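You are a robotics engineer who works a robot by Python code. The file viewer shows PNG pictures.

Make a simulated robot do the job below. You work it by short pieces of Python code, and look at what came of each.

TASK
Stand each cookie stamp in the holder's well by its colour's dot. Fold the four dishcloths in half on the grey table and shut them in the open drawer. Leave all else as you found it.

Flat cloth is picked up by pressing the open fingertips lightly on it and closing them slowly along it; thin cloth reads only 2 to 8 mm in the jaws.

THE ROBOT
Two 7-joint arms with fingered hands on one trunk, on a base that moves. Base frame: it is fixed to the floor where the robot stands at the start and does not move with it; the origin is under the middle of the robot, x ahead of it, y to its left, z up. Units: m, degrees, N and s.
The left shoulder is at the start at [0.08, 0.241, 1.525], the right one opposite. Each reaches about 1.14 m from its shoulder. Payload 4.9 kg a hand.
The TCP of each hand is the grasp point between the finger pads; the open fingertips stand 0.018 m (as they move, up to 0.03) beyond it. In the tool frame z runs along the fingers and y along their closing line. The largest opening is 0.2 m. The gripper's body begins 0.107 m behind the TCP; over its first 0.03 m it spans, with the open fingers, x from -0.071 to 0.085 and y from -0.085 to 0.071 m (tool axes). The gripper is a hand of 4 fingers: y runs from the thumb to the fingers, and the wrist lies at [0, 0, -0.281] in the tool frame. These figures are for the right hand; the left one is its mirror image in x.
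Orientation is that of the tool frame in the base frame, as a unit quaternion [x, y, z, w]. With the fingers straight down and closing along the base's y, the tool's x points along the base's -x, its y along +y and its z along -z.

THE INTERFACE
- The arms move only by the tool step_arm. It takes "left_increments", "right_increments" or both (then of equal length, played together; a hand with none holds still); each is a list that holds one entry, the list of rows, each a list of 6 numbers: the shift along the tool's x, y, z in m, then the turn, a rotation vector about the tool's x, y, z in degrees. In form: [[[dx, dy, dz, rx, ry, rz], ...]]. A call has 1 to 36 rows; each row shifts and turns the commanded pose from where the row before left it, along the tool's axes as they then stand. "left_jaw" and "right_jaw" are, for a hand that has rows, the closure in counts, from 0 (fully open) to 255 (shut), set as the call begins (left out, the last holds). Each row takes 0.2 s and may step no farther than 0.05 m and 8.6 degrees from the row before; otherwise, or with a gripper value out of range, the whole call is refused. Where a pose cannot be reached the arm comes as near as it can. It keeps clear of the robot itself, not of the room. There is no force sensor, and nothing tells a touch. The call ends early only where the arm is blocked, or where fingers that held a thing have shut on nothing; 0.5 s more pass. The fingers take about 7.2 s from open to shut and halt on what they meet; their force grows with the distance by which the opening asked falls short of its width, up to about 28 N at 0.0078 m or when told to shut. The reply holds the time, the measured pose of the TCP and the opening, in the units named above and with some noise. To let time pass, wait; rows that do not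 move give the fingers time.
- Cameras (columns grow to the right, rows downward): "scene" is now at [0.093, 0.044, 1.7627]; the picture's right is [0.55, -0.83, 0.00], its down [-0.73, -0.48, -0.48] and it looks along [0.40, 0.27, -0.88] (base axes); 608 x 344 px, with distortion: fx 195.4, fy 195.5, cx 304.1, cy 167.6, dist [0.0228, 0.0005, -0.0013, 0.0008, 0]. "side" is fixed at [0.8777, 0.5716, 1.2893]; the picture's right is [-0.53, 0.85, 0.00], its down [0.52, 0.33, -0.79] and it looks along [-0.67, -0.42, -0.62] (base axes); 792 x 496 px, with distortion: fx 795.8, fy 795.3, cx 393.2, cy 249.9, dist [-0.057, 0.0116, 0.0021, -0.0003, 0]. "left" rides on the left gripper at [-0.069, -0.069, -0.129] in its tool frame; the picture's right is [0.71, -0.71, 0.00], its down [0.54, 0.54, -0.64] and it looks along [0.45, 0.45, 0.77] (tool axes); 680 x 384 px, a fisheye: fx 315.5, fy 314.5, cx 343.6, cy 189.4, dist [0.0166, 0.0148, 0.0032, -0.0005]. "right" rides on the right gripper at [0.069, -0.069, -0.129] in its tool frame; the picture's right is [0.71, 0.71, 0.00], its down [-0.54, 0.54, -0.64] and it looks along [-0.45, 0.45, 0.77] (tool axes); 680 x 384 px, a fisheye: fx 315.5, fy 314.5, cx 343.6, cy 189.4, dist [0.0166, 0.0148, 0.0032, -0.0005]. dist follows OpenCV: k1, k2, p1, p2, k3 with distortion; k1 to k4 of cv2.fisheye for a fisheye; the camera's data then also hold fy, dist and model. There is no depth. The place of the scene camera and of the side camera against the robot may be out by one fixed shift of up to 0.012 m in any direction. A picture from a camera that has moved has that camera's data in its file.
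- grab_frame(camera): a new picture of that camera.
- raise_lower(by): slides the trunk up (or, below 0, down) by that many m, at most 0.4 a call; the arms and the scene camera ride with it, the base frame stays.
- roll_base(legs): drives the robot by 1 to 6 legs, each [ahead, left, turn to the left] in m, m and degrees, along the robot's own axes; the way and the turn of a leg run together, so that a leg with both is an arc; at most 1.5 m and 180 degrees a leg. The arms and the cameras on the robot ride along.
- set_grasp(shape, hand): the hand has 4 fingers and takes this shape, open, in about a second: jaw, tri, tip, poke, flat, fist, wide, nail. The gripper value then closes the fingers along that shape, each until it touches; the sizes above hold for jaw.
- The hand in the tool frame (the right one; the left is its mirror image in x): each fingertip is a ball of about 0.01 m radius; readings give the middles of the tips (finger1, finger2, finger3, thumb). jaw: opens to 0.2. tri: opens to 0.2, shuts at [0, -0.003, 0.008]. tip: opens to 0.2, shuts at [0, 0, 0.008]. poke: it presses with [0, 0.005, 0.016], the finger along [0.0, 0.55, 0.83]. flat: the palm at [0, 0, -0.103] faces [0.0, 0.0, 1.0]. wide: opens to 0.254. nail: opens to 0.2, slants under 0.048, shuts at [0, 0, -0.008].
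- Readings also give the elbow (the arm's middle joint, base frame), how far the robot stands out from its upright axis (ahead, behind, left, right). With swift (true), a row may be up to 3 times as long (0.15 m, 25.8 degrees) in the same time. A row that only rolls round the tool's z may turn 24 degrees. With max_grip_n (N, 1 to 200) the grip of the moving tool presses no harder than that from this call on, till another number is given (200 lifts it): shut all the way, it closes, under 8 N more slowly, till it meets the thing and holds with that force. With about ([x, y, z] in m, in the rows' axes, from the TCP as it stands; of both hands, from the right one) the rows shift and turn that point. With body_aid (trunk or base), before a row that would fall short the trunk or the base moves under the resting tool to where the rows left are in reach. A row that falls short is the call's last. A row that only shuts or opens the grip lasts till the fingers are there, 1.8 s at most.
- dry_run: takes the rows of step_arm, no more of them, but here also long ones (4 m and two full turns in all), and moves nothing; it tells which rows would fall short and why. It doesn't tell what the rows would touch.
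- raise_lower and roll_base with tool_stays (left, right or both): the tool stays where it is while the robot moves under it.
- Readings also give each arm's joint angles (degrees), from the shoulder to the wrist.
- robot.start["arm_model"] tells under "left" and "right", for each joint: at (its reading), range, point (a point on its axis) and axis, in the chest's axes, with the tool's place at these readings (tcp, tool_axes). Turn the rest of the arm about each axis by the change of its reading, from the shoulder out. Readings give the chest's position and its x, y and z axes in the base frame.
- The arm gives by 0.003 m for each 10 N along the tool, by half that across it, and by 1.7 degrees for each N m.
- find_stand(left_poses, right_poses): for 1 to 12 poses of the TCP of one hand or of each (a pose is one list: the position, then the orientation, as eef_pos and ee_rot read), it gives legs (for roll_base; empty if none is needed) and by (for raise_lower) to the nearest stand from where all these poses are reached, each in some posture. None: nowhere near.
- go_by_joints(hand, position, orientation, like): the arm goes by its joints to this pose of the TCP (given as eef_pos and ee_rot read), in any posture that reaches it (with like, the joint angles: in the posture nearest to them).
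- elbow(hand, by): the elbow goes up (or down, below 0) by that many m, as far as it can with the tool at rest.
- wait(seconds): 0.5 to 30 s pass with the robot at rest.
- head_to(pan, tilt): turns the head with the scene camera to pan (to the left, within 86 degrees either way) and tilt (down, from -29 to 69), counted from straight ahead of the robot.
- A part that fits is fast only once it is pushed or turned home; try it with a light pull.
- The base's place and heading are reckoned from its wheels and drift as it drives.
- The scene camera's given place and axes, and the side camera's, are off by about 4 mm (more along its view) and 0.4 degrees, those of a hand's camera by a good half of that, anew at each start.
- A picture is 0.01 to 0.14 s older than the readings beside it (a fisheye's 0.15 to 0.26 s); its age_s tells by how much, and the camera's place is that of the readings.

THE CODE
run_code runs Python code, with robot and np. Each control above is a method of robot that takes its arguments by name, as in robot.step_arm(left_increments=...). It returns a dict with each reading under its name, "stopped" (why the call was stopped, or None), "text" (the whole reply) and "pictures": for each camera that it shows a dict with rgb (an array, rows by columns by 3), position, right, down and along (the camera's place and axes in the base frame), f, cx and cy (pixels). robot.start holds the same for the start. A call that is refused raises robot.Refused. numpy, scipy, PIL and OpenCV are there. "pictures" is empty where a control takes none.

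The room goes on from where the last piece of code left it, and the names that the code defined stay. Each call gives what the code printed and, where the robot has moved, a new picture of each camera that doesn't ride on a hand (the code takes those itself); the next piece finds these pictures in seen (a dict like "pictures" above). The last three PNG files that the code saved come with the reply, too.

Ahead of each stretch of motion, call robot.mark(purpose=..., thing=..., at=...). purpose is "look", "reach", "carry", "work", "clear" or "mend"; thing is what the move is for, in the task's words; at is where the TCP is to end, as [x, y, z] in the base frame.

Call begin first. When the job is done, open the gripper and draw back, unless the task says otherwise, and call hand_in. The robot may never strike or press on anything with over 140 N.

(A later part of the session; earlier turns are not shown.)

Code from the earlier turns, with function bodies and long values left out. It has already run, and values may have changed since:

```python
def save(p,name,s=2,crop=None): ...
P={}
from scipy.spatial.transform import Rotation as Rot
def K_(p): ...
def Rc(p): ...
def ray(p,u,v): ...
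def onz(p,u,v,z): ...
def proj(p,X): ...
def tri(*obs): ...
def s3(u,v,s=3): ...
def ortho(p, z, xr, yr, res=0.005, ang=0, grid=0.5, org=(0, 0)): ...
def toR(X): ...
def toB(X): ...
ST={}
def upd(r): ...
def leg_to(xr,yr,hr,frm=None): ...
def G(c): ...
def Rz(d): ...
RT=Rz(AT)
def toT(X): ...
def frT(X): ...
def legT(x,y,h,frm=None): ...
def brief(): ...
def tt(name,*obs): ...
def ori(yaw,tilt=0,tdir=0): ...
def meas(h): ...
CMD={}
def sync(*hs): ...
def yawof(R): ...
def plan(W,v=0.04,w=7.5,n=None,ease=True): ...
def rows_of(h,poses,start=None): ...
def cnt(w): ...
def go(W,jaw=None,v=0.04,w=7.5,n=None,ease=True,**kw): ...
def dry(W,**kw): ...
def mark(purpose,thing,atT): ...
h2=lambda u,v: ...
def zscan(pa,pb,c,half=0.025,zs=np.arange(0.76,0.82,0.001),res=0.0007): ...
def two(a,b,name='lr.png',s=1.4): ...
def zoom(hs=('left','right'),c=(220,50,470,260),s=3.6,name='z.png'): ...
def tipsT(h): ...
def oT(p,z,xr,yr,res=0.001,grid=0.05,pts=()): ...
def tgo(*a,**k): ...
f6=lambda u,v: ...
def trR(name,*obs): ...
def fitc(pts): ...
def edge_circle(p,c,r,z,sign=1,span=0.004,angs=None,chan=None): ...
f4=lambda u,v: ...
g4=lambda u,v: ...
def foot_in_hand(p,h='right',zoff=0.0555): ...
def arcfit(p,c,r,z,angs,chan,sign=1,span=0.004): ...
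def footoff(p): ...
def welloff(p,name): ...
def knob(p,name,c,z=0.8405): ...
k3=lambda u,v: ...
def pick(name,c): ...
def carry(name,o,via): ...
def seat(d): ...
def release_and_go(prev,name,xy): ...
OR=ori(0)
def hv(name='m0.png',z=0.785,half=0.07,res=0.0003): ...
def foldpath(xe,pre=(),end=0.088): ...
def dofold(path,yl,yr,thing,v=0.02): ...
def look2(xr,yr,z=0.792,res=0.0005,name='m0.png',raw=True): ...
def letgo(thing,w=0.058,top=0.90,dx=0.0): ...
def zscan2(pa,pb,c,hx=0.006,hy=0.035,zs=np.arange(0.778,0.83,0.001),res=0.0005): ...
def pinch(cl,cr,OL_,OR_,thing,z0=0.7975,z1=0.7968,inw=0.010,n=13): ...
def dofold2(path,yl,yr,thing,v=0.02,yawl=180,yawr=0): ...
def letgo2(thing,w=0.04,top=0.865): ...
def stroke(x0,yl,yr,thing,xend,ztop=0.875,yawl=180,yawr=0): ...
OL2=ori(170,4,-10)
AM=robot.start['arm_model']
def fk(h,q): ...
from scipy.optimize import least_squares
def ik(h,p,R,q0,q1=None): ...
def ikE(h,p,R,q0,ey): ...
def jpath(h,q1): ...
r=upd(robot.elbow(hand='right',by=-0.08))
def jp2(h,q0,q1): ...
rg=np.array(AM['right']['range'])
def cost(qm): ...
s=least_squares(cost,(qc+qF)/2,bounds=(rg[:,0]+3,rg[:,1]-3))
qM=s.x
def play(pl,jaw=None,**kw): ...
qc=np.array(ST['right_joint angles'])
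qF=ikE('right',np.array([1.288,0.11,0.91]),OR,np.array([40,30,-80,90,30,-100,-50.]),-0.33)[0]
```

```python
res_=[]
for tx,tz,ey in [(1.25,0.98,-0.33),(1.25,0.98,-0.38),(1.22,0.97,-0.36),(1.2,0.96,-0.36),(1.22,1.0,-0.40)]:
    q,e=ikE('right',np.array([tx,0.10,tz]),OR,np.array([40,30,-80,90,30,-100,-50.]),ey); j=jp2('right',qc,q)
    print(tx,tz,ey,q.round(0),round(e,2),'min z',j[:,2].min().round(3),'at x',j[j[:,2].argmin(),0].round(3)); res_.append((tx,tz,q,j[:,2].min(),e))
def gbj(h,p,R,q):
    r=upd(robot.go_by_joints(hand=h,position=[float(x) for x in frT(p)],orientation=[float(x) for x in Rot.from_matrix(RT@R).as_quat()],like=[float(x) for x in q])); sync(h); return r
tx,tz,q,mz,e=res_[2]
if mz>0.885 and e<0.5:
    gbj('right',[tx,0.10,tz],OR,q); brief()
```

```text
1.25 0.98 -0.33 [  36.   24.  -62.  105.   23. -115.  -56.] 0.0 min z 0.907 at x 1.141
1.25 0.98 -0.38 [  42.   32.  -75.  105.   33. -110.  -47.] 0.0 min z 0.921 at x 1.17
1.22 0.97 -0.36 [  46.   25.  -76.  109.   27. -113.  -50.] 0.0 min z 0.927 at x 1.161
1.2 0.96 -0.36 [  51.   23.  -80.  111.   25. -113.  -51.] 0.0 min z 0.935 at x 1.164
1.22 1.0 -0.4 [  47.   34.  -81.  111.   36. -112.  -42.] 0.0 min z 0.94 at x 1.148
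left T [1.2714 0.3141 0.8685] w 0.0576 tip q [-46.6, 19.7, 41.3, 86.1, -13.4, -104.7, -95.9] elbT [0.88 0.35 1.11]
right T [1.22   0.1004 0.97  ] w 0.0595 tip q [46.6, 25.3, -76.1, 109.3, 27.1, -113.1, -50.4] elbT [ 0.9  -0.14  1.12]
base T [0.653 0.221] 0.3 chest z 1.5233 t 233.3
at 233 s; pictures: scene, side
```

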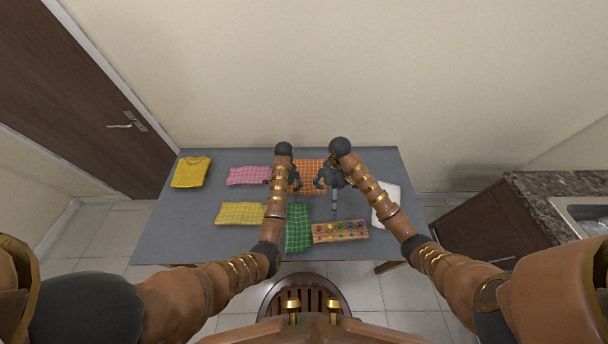

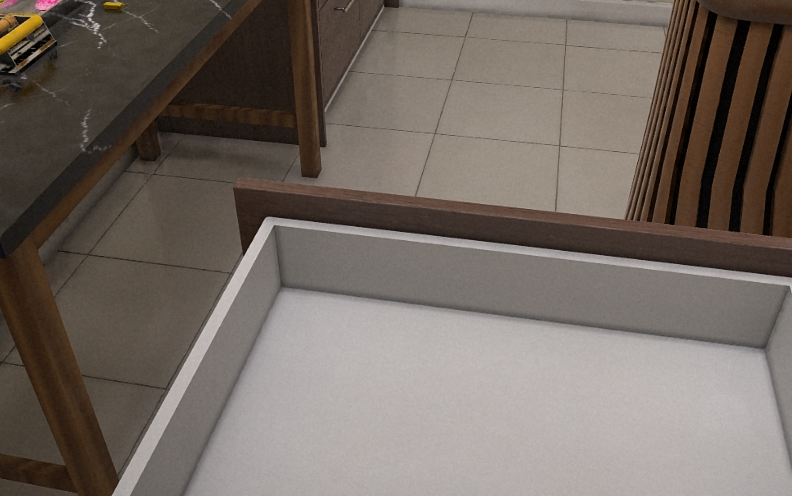

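```python
qlc=np.array(ST['left_joint angles'])
for tz in (0.865,0.90):
  for seed in ([-35,-27,63,90,-25,-103,-120.],[-35,-27,63,90,25,-103,-60.],[20,25,-49,82,20,-101,-71.]):
    q,e=ikE('left',np.array([1.292,0.318,tz]),OL2,np.array(seed),0.33); j=jp2('left',qlc,q)
    print(tz,q.round(0),round(e,2),'z',j[:,2].min().round(3),j[:,2].max().round(3),'x',j[:,0].min().round(3),j[:,0].max().round(3),'y',j[:,1].min().round(3),j[:,1].max().round(3),'tilt',j[:,3].max().round(0),'elb',j[-1,4:].round(2))
```

```text
0.865 [ 30.  33. -70.  82.  32. -97. -62.] 0.0 z 0.865 0.958 x 1.27 1.368 y 0.235 0.318 tilt 9.0 elb [0.97 0.55 1.16]
0.865 [ 30.  33. -70.  82.  32. -97. -62.] 0.0 z 0.865 0.959 x 1.27 1.368 y 0.235 0.318 tilt 9.0 elb [0.97 0.55 1.16]
0.865 [ 30.  33. -70.  82.  32. -97. -62.] 0.0 z 0.865 0.959 x 1.27 1.368 y 0.235 0.318 tilt 9.0 elb [0.97 0.55 1.16]
0.9 [  30.   33.  -67.   86.   32. -102.  -62.] 0.0 z 0.87 0.974 x 1.27 1.366 y 0.243 0.318 tilt 8.0 elb [0.97 0.55 1.16]
0.9 [  30.   33.  -67.   86.   32. -102.  -62.] 0.0 z 0.87 0.974 x 1.27 1.366 y 0.243 0.318 tilt 8.0 elb [0.97 0.55 1.16]
0.9 [  30.   33.  -67.   86.   32. -102.  -62.] 0.0 z 0.87 0.974 x 1.27 1.366 y 0.243 0.318 tilt 8.0 elb [0.97 0.55 1.16]
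at 233 s; pictures: none, as the robot has not moved
```

```python
mark('reach','orange dishcloth',[1.29,0.12,0.80])
pL=np.array([1.295,0.320,0.86]); q,e=ikE('left',pL,OL2,np.array([25,28,-60,82,28,-100,-65.]),0.31)
gbj('left',pL,OL2,q)
go({'right':[([1.275,0.118,0.90],OR),([1.29,0.121,0.845],OR)],'left':[([1.295,0.32,0.852],OL2),([1.295,0.32,0.845],OL2)]},v=[0.035,0.025])
brief(); hv(res=0.0002)
```

```text
right n 7 at [1.2899 0.12   0.8453] err [-0.1 -1.   0.3] [-0.1  0.2  0.1] w 0.0595 f2 [0.0388 0.0073] th [-0.038   0.0076] q [ 34  29 -72  84  27 -94 -53]
left n 7 at [1.2955 0.3197 0.8447] err [ 0.5 -0.3 -0.3] [ 0.1  0.  -0.2] w 0.0576 f2 [0.0391 0.0081] th [-0.0385  0.008 ] q [ 25  28 -61  79  26 -97 -67]
left T [1.2955 0.3197 0.8447] w 0.0576 tip q [25.4, 28.5, -60.7, 79.0, 26.0, -97.1, -66.6] elbT [0.95 0.53 1.14]
right T [1.2899 0.12   0.8453] w 0.0595 tip q [34.1, 28.9, -71.5, 84.3, 27.2, -93.9, -52.9] elbT [ 0.94 -0.11  1.14]
base T [0.653 0.221] 0.3 chest z 1.5232 t 240.5
at 240 s; pictures: scene, side, m0.png
```

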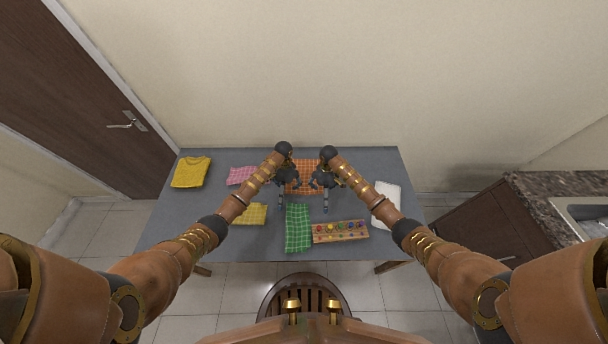

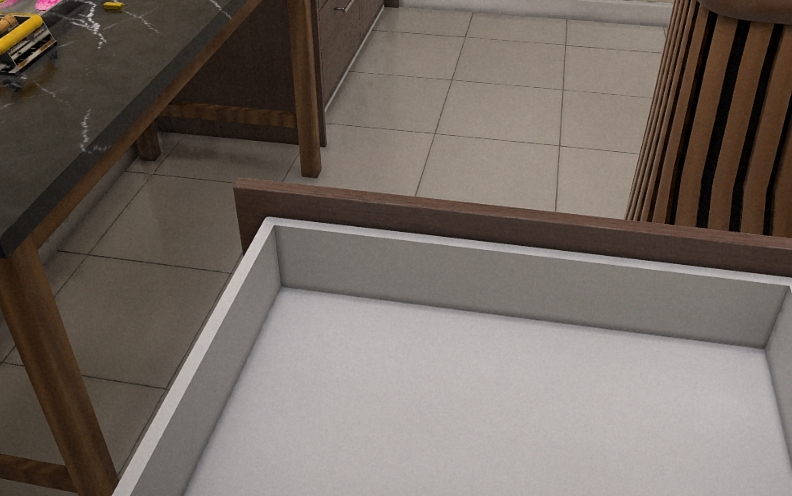

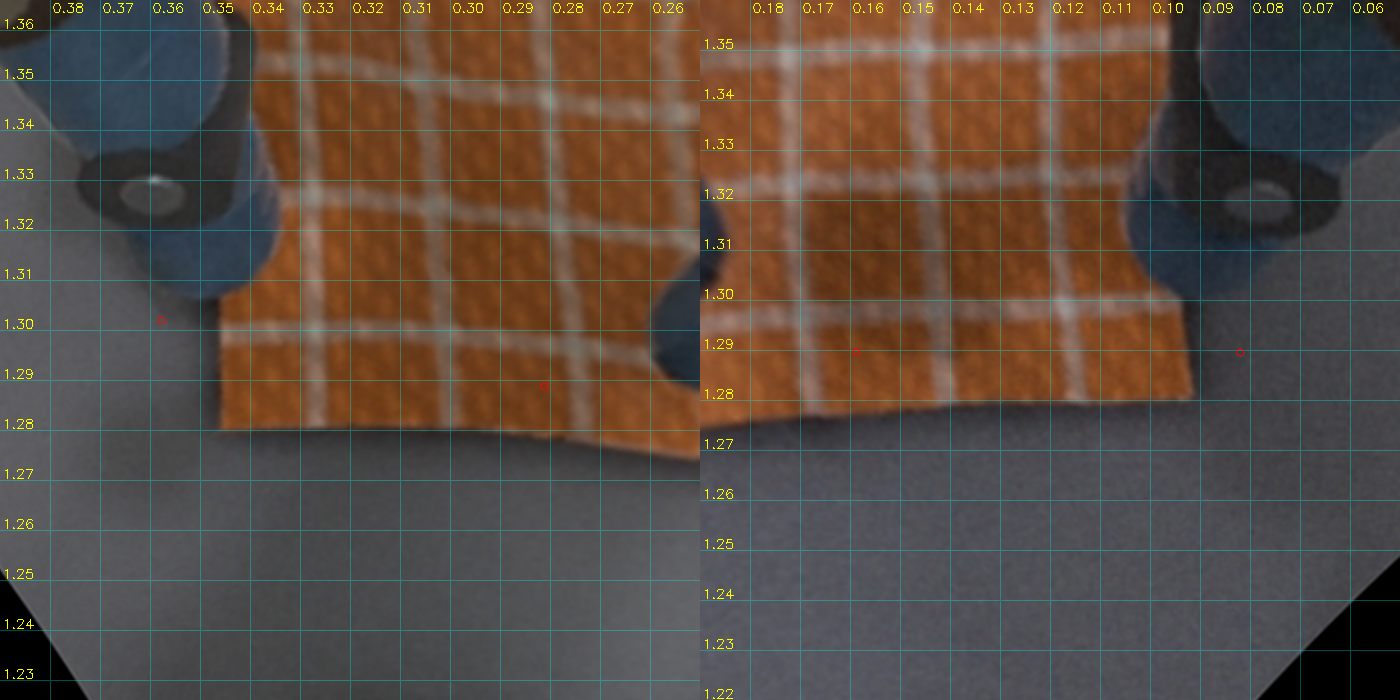

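```python
pinch((1.2945,0.320),(1.290,0.121),OL2,OR,'orange dishcloth')
two(P['last_left'],P['last_right'],s=1.2)
```

```text
left n 6 at [1.2952 0.3198 0.7993] err [ 0.7 -0.2  1.8] [-0.1 -0.1 -0.2] w 0.0588 f2 [0.0391 0.0081] th [-0.0385  0.008 ] q [ 24  28 -61  72  26 -91 -68]
right n 6 at [1.2901 0.1208 0.7993] err [ 0.1 -0.2  1.8] [0.1 0.1 0.1] w 0.0595 f2 [0.0383 0.0065] th [-0.038   0.0076] q [ 33  29 -72  78  27 -87 -54]
left n 13 at [1.295  0.31   0.8006] err [0.8 0.  3.8] [-0.3 -0.6  0.4] w 0.0038 f2 [0.024  0.0088] th [0.0103 0.0033] q [ 23  28 -60  73  26 -90 -67]
right n 13 at [1.2901 0.1307 0.7981] err [-0.2 -0.3  1.3] [-0.1  0.1  0.1] w 0.007 f2 [0.0214 0.006 ] th [0.006  0.0067] q [ 31  29 -72  77  27 -87 -53]
at 249 s; pictures: scene, side, z.png, lr.png
```

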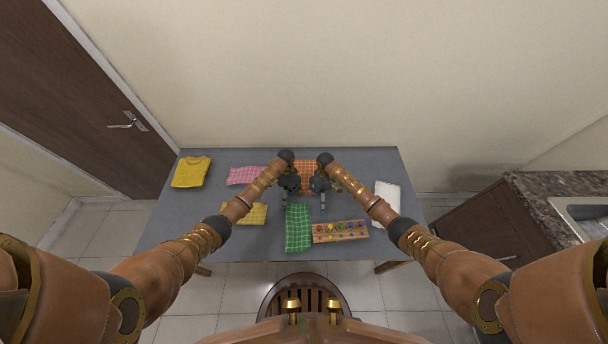

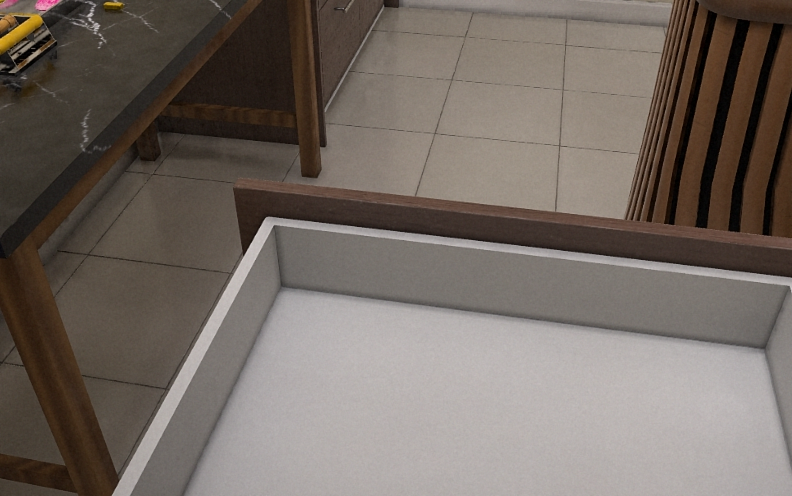

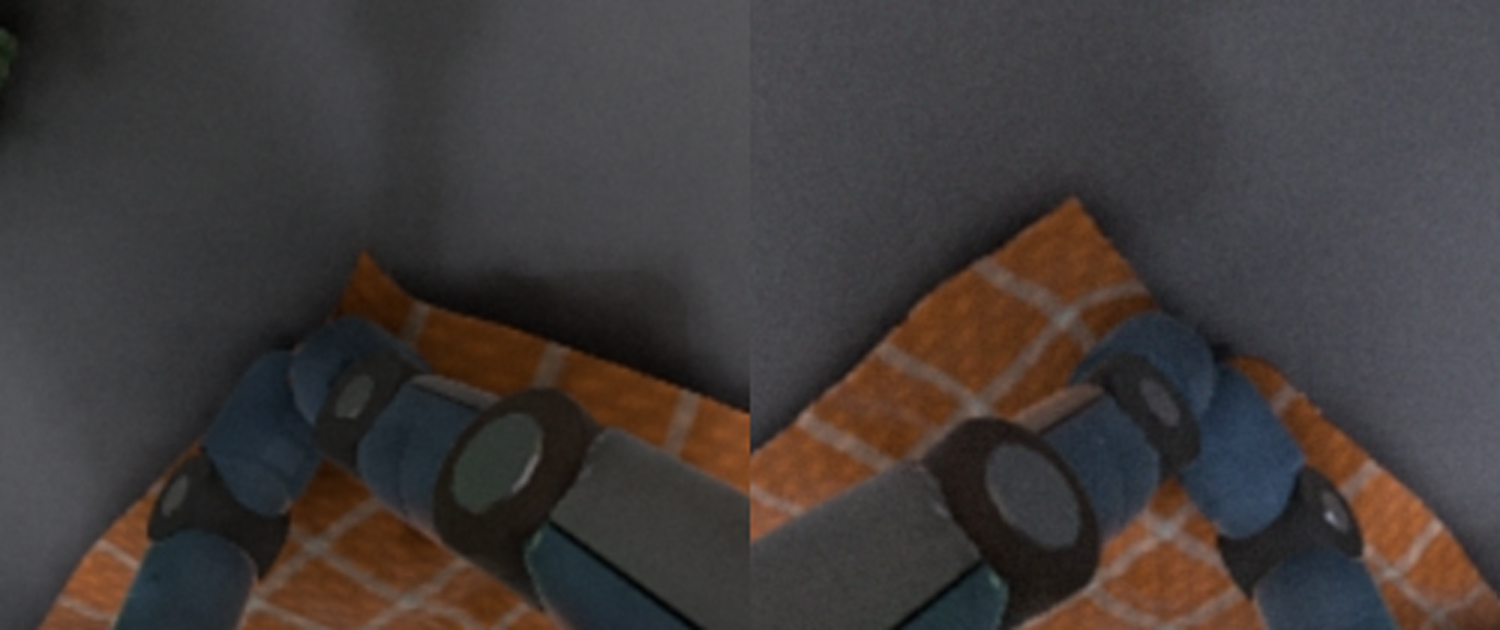

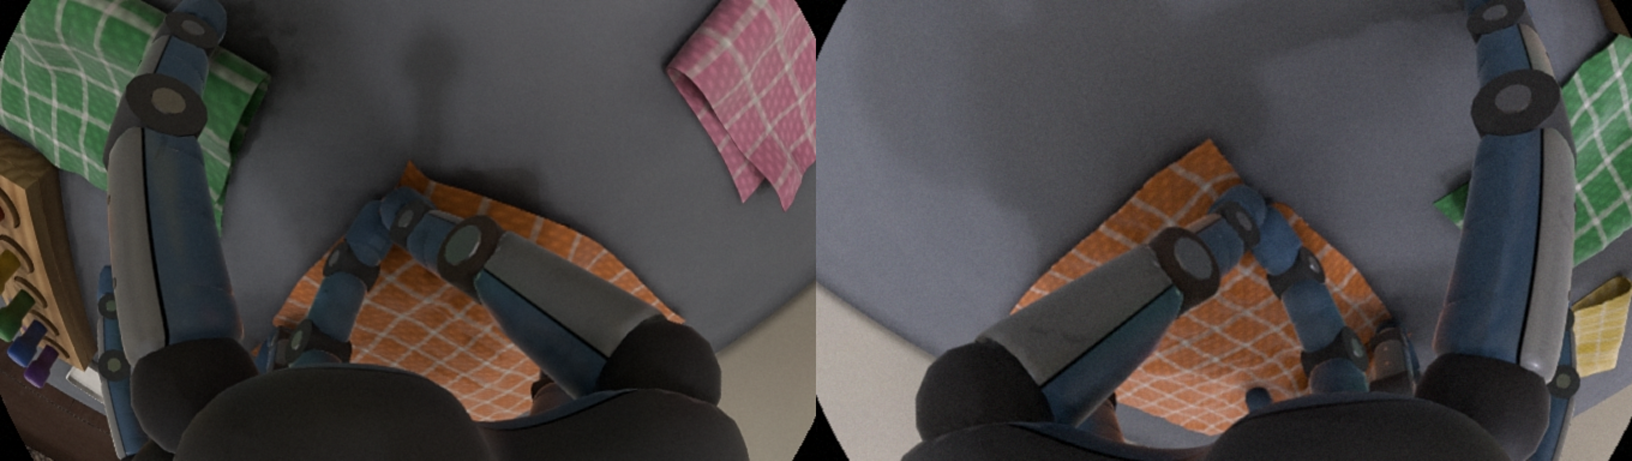

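```python
mark('work','fold the orange dishcloth',[1.285,0.131,0.82])
pl,pr=CMD['left'][0],CMD['right'][0]
tgo({'left':[([pl[0]-0.004,pl[1],0.82],OL2)],'right':[([pr[0]-0.004,pr[1],0.82],OR)]},n=4,ease=False)
zoom(s=3); two(P['last_left'],P['last_right'],s=1.2)
```

```text
STOPPED: stopped in row 4 (right hand): the held thing left the tool; the commanded pose is now the measured one
['stopped in row 4 (right hand): the held thing left the tool; the commanded pose is now the measured one']
left T [1.2903 0.3094 0.8172] w 0.0038 tip q [23.7, 27.6, -60.6, 75.7, 25.3, -93.6, -66.0] elbT [0.95 0.52 1.14]
right T [1.2869 0.1299 0.8165] w 0.0 tip q [32.5, 28.6, -72.3, 80.5, 27.0, -90.0, -52.3] elbT [ 0.94 -0.11  1.14]
base T [0.653 0.221] 0.3 chest z 1.5236 t 249.8
at 251 s; pictures: scene, side, z.png, lr.png
```

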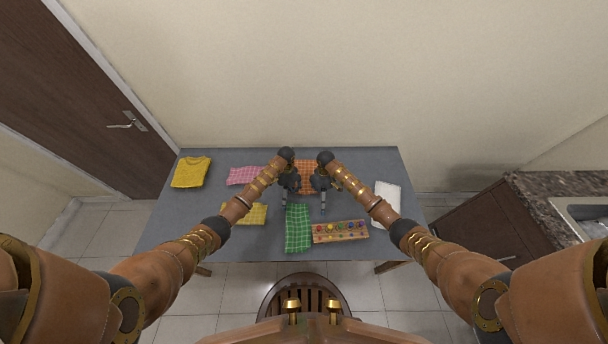

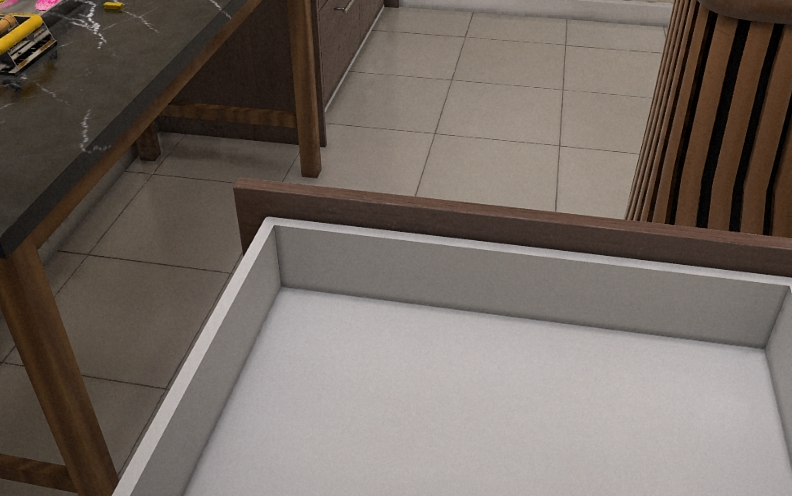

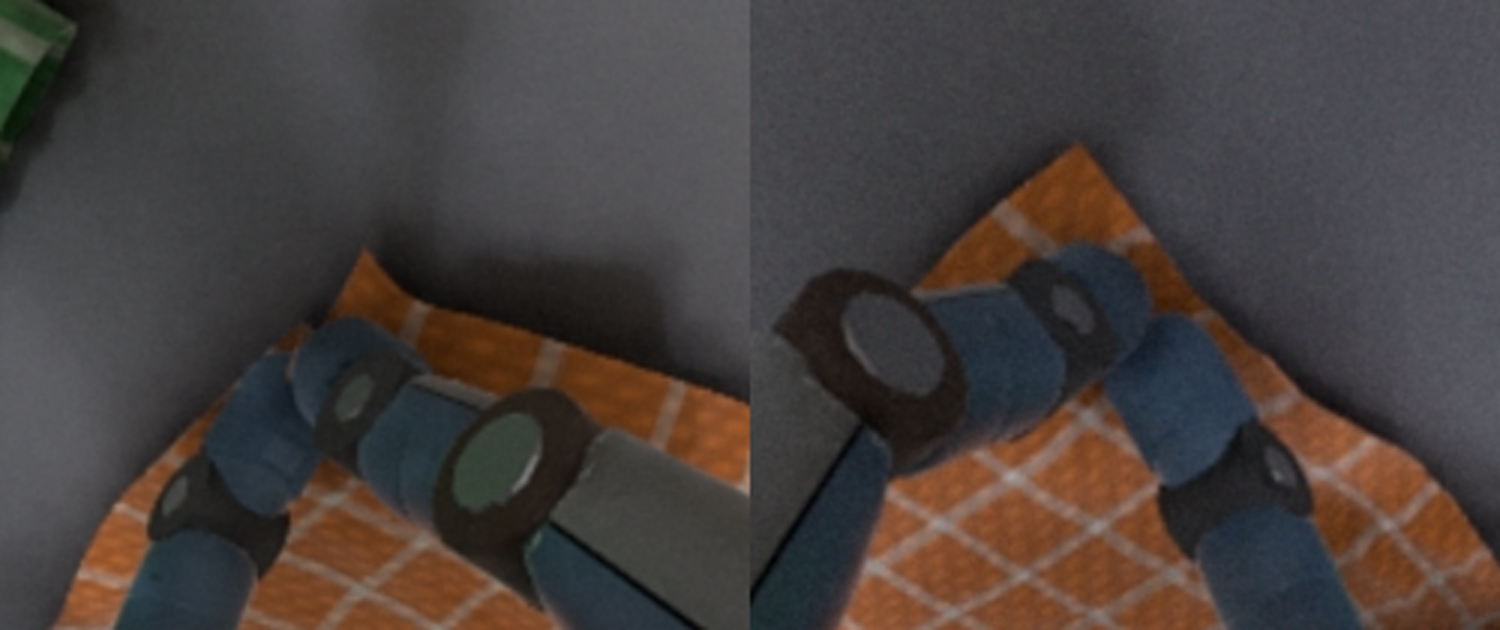

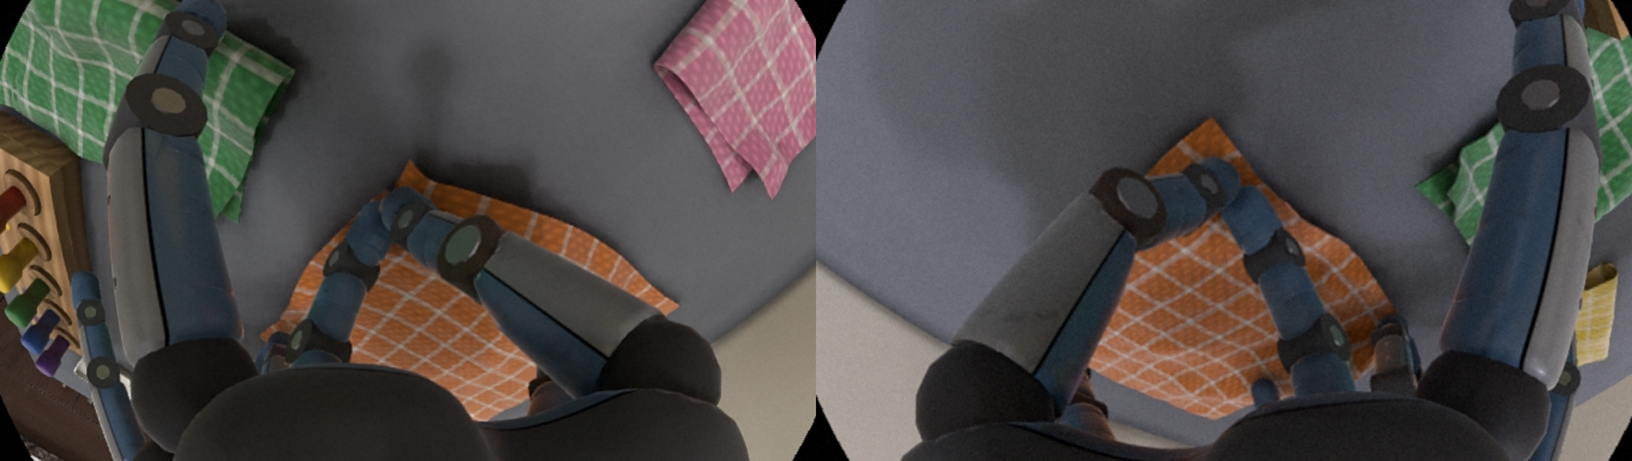

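```python
mark('mend','orange dishcloth',[1.29,0.122,0.798])
go({'right':[([1.29,0.122,0.828],OR)]},n=10,ease=False,jaw={'right':0.058})
hv(res=0.0002)
```

```text
right n 10 at [1.2899 0.1207 0.8278] err [-0.1 -1.3 -0.2] [-0.2  0.1  0.1] w 0.0569 f2 [0.0387 0.0082] th [-0.0389  0.0102] q [ 34  29 -72  82  27 -91 -53]
at 254 s; pictures: scene, side, m0.png
```

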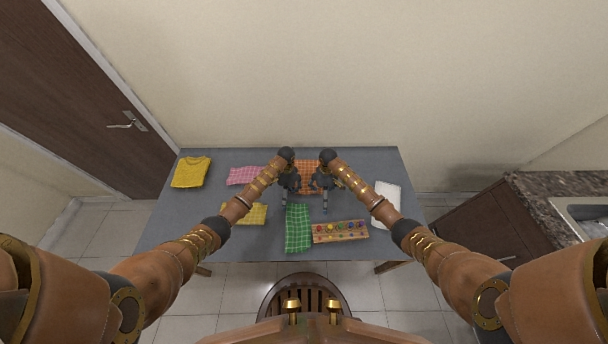

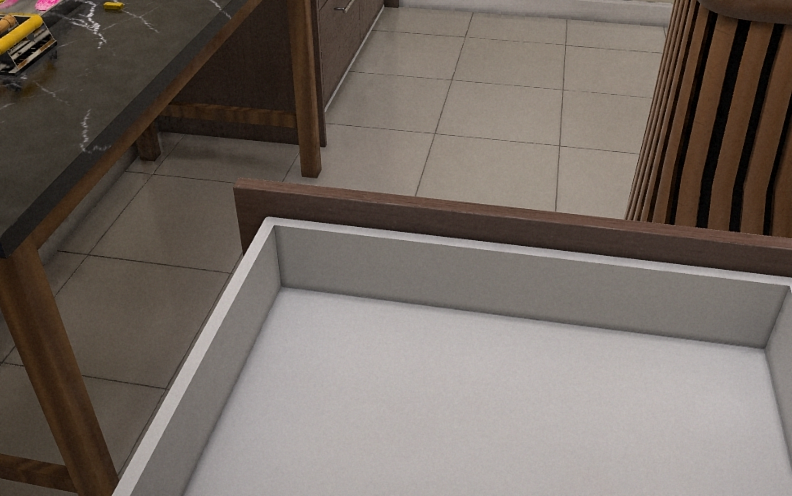

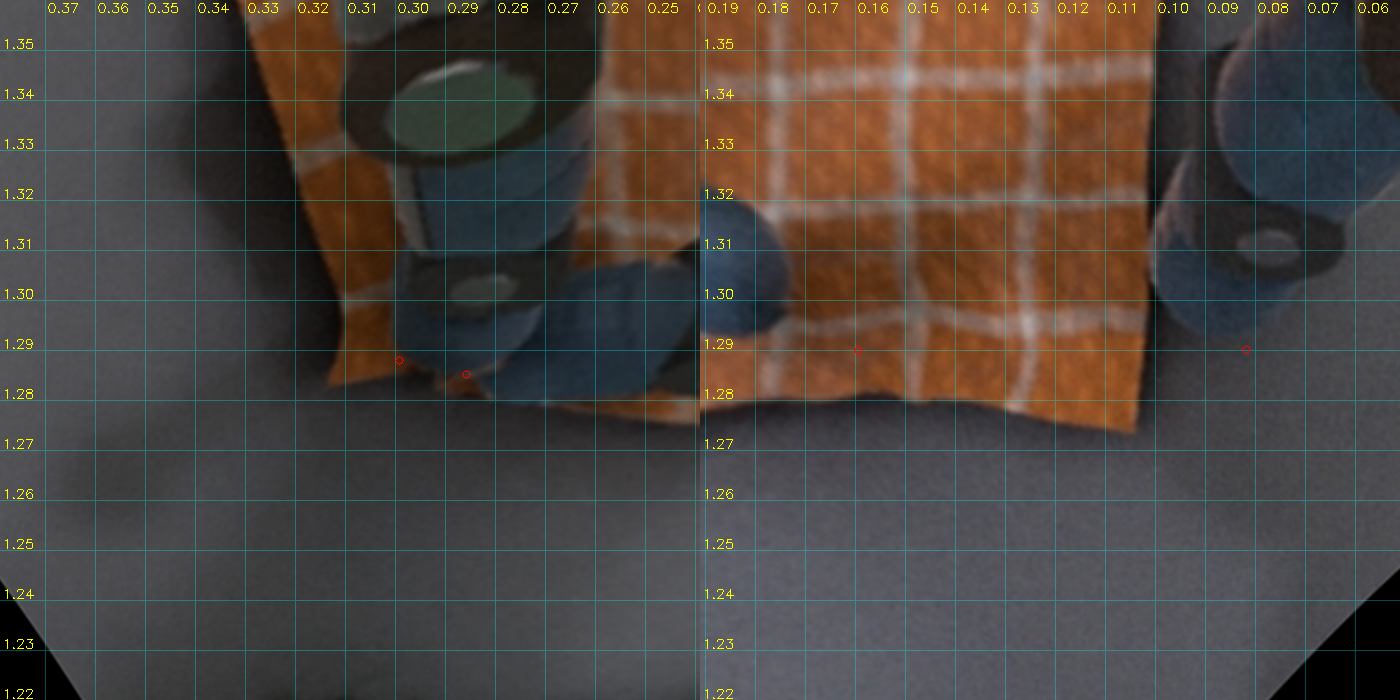

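```python
go({'right':[([1.288,0.131,0.811],OR),([1.288,0.131,0.7972],OR)]},v=[0.012,0.006])
tgo({'right':[([1.288,0.140,0.7963],OR)]},n=13,ease=False,jaw={'right':0})
zoom(s=3)
```

```text
right n 6 at [1.288  0.1301 0.7996] err [ 0.  -0.9  2.4] [0.  0.2 0.1] w 0.0578 f2 [0.038  0.0076] th [-0.0387  0.0077] q [ 32  28 -72  78  27 -88 -53]
right n 13 at [1.2883 0.1385 0.7985] err [ 0.3 -1.5  2.2] [0.3 0.1 0. ] w 0.0168 f2 [0.0286 0.0051] th [0.0092 0.0033] q [ 30  28 -71  77  27 -87 -52]
at 260 s; pictures: scene, side, z.png
```

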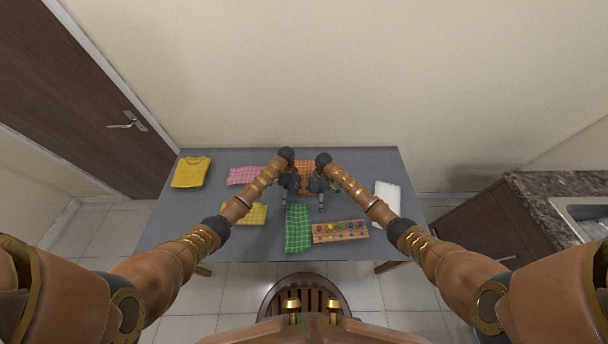

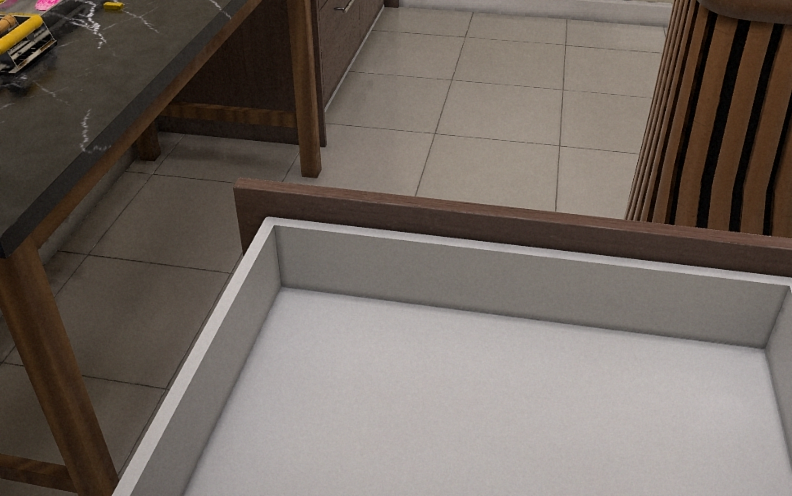

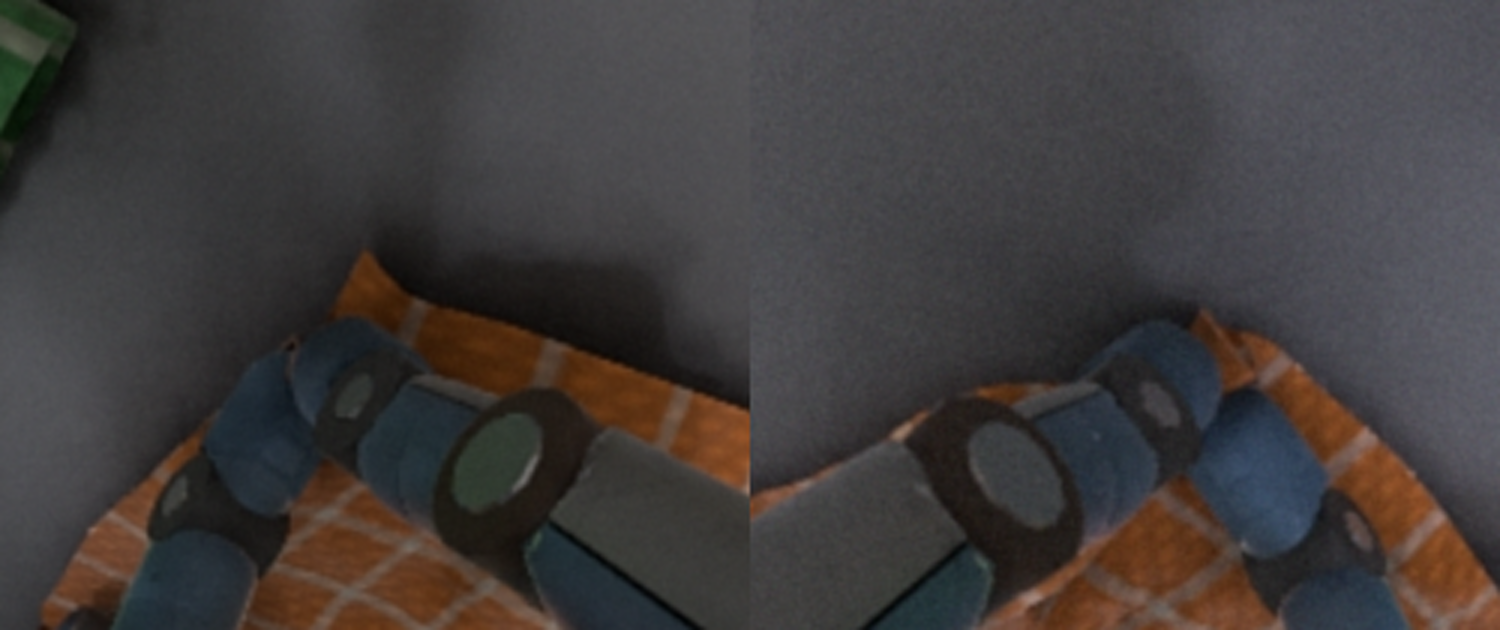

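```python
xe=1.455
dofold2([(1.281,0.04,2),(1.24,0.073,0),(1.252,0.084,2),(xe-0.165,0.10,6),(xe-0.130,0.10,10),(xe-0.106,0.068,10),(xe-0.102,0.03,7)],0.311,0.134,'orange dishcloth',v=[0.012,0.016,0.012,0.02,0.02,0.02,0.016])
look2((1.28,1.52),(0.05,0.39),z=0.788)
```

```text
left n 18 at [1.3528 0.3105 0.8174] err [-0.2 -0.5  0.4] [-0.1  0.  -0. ] w 0.0036 f2 [0.0235 0.0089] th [0.0092 0.0041] q [ 13  36 -52  58  32 -90 -61]
right n 18 at [1.3528 0.1333 0.8164] err [-0.2 -0.7 -0.6] [-0.  -0.1 -0. ] w 0.0163 f2 [0.0282 0.006 ] th [0.009  0.0025] q [ 17  40 -62  59  38 -87 -57]
at 264 s; pictures: scene, side, m0.png, lr.png
```

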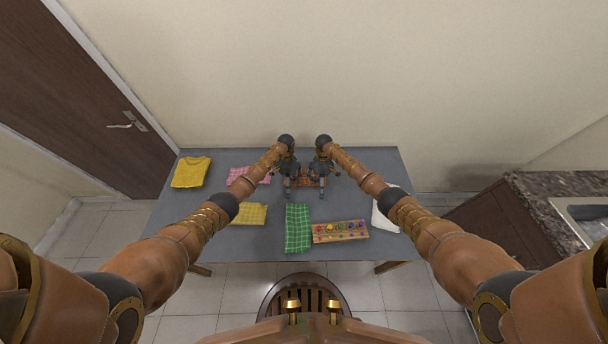

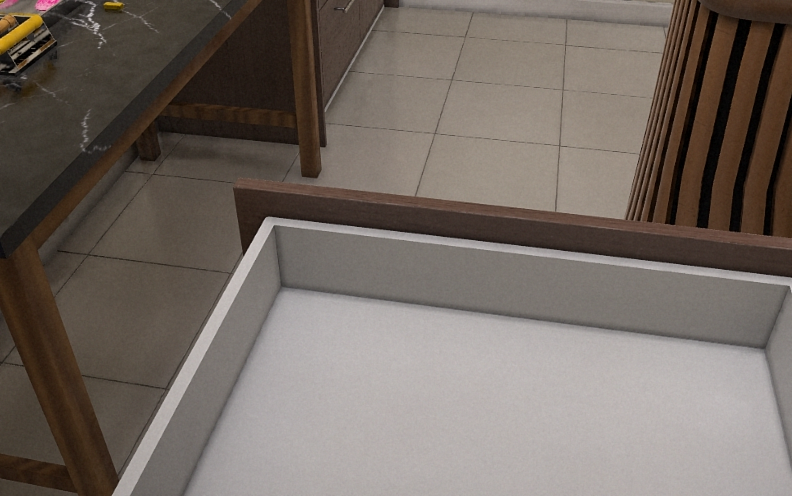

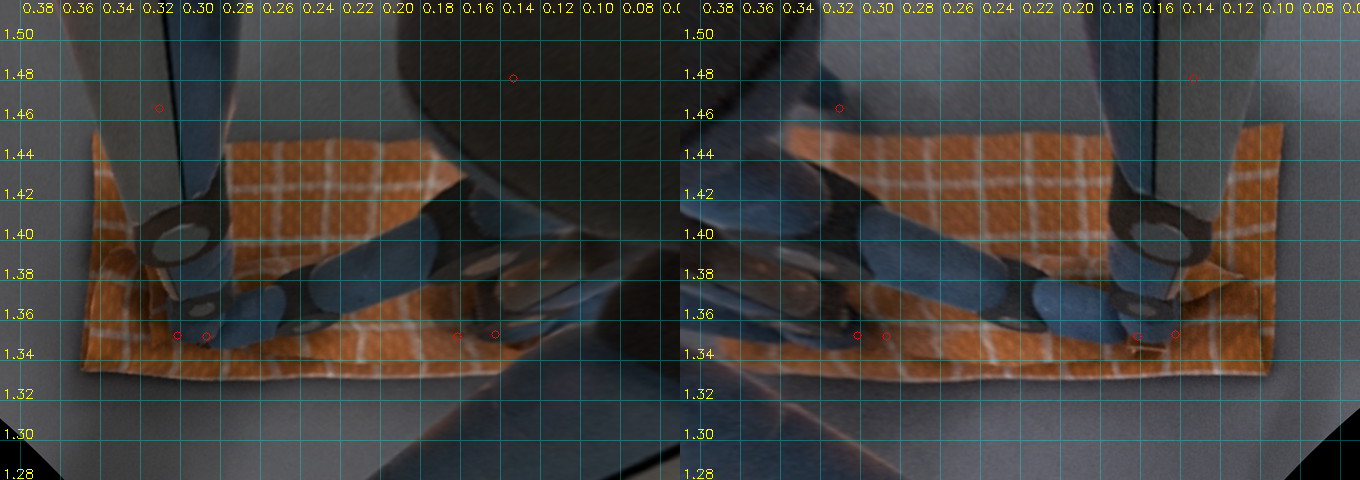

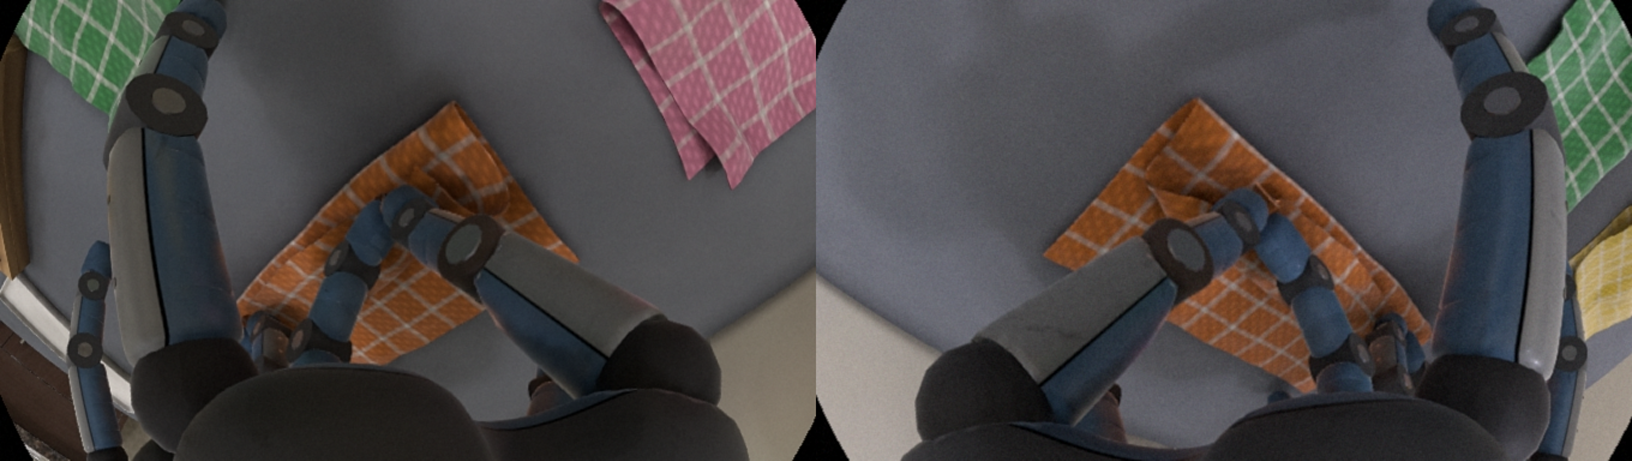

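```python
letgo2('orange dishcloth',w=0.036,top=0.855)
look2((1.28,1.52),(0.05,0.39),z=0.788)
```

```text
left n 7 at [1.3629 0.3185 0.8559] err [-0.1 -0.5  0.9] [-0.1  0.  -0. ] w 0.0367 f2 [0.0279 0.0074] th [-0.028   0.0075] q [ 15  38 -53  63  33 -94 -60]
right n 7 at [1.3633 0.1251 0.8546] err [ 0.3 -0.9 -0.4] [-0.1  0.  -0. ] w 0.035 f2 [0.0271 0.0084] th [-0.0273  0.0088] q [ 19  41 -63  63  40 -91 -56]
at 268 s; pictures: scene, side, m0.png, lr.png
```

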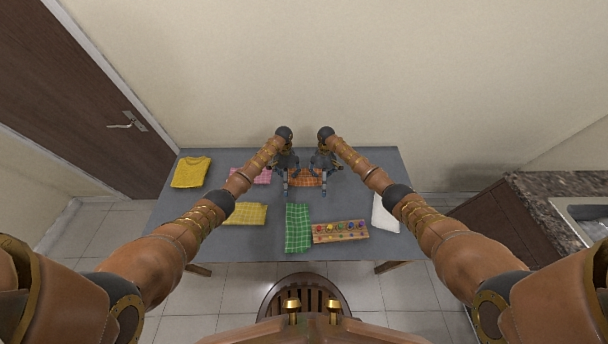

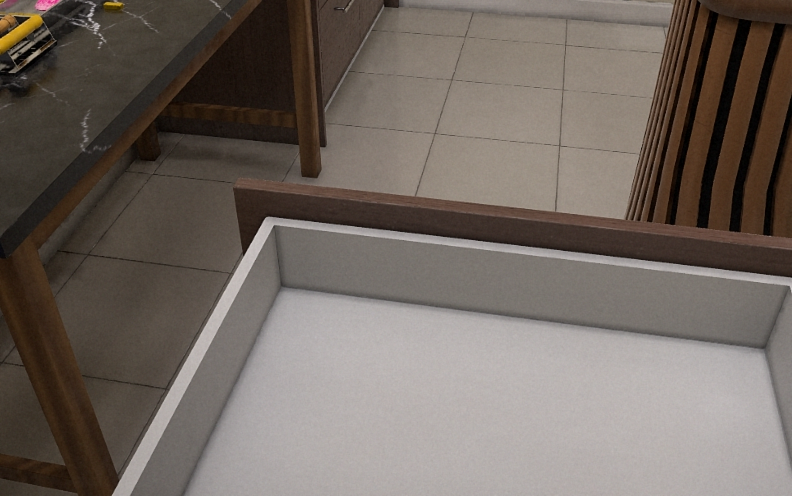

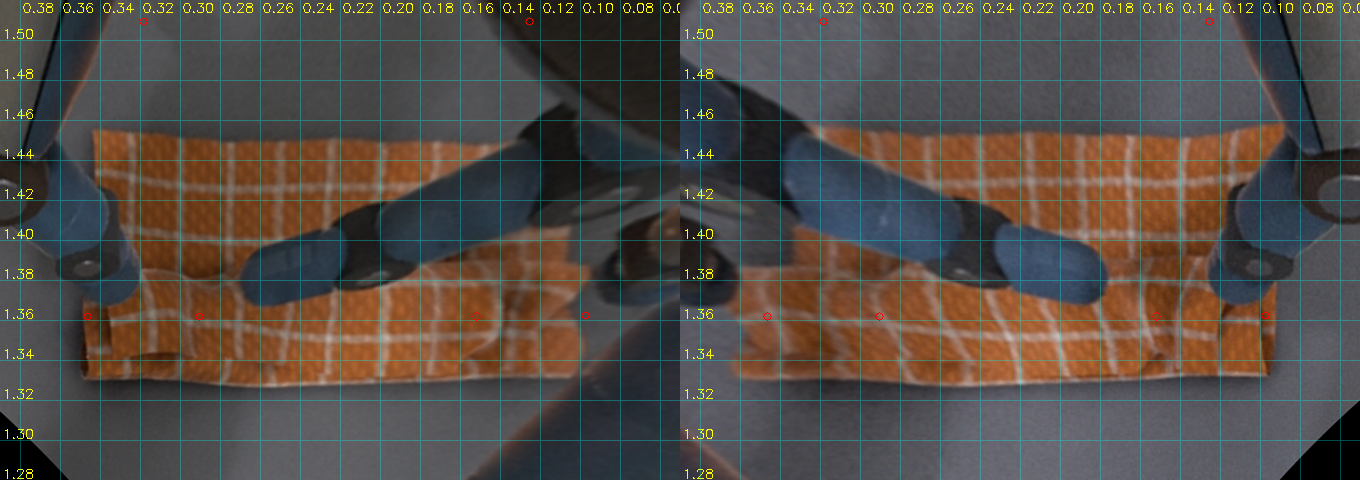

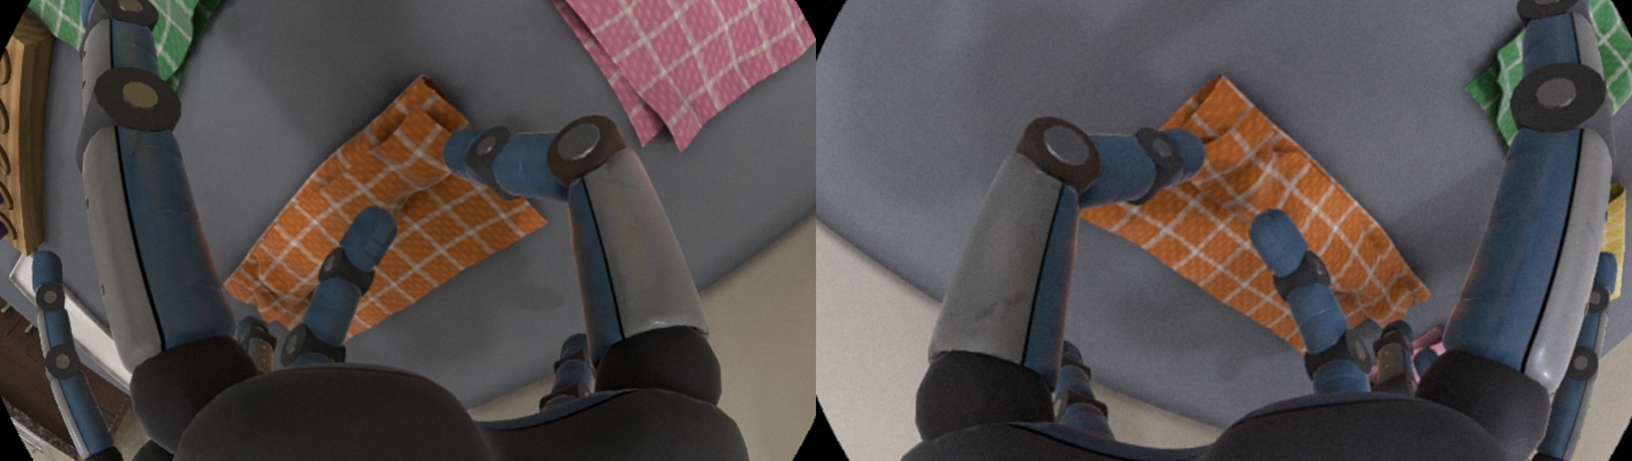

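```python
stroke(1.323,0.307,0.145,'orange dishcloth',1.41,0.875)
look2((1.28,1.52),(0.05,0.39),z=0.786)
```

```text
left n 21 at [1.4093 0.3062 0.8763] err [-0.7 -0.8  0.8] [-0.2 -0.1  0. ] w 0.0322 f2 [0.0262 0.0084] th [-0.0259  0.0081] q [ 14  40 -53  62  31 -89 -58]
right n 21 at [1.4097 0.1431 0.8743] err [-0.3 -1.9 -0.7] [ 0.1 -0.1 -0.2] w 0.0324 f2 [0.0264 0.0084] th [-0.0254  0.0081] q [ 16  44 -62  62  38 -86 -54]
at 272 s; pictures: scene, side, m0.png, lr.png
```

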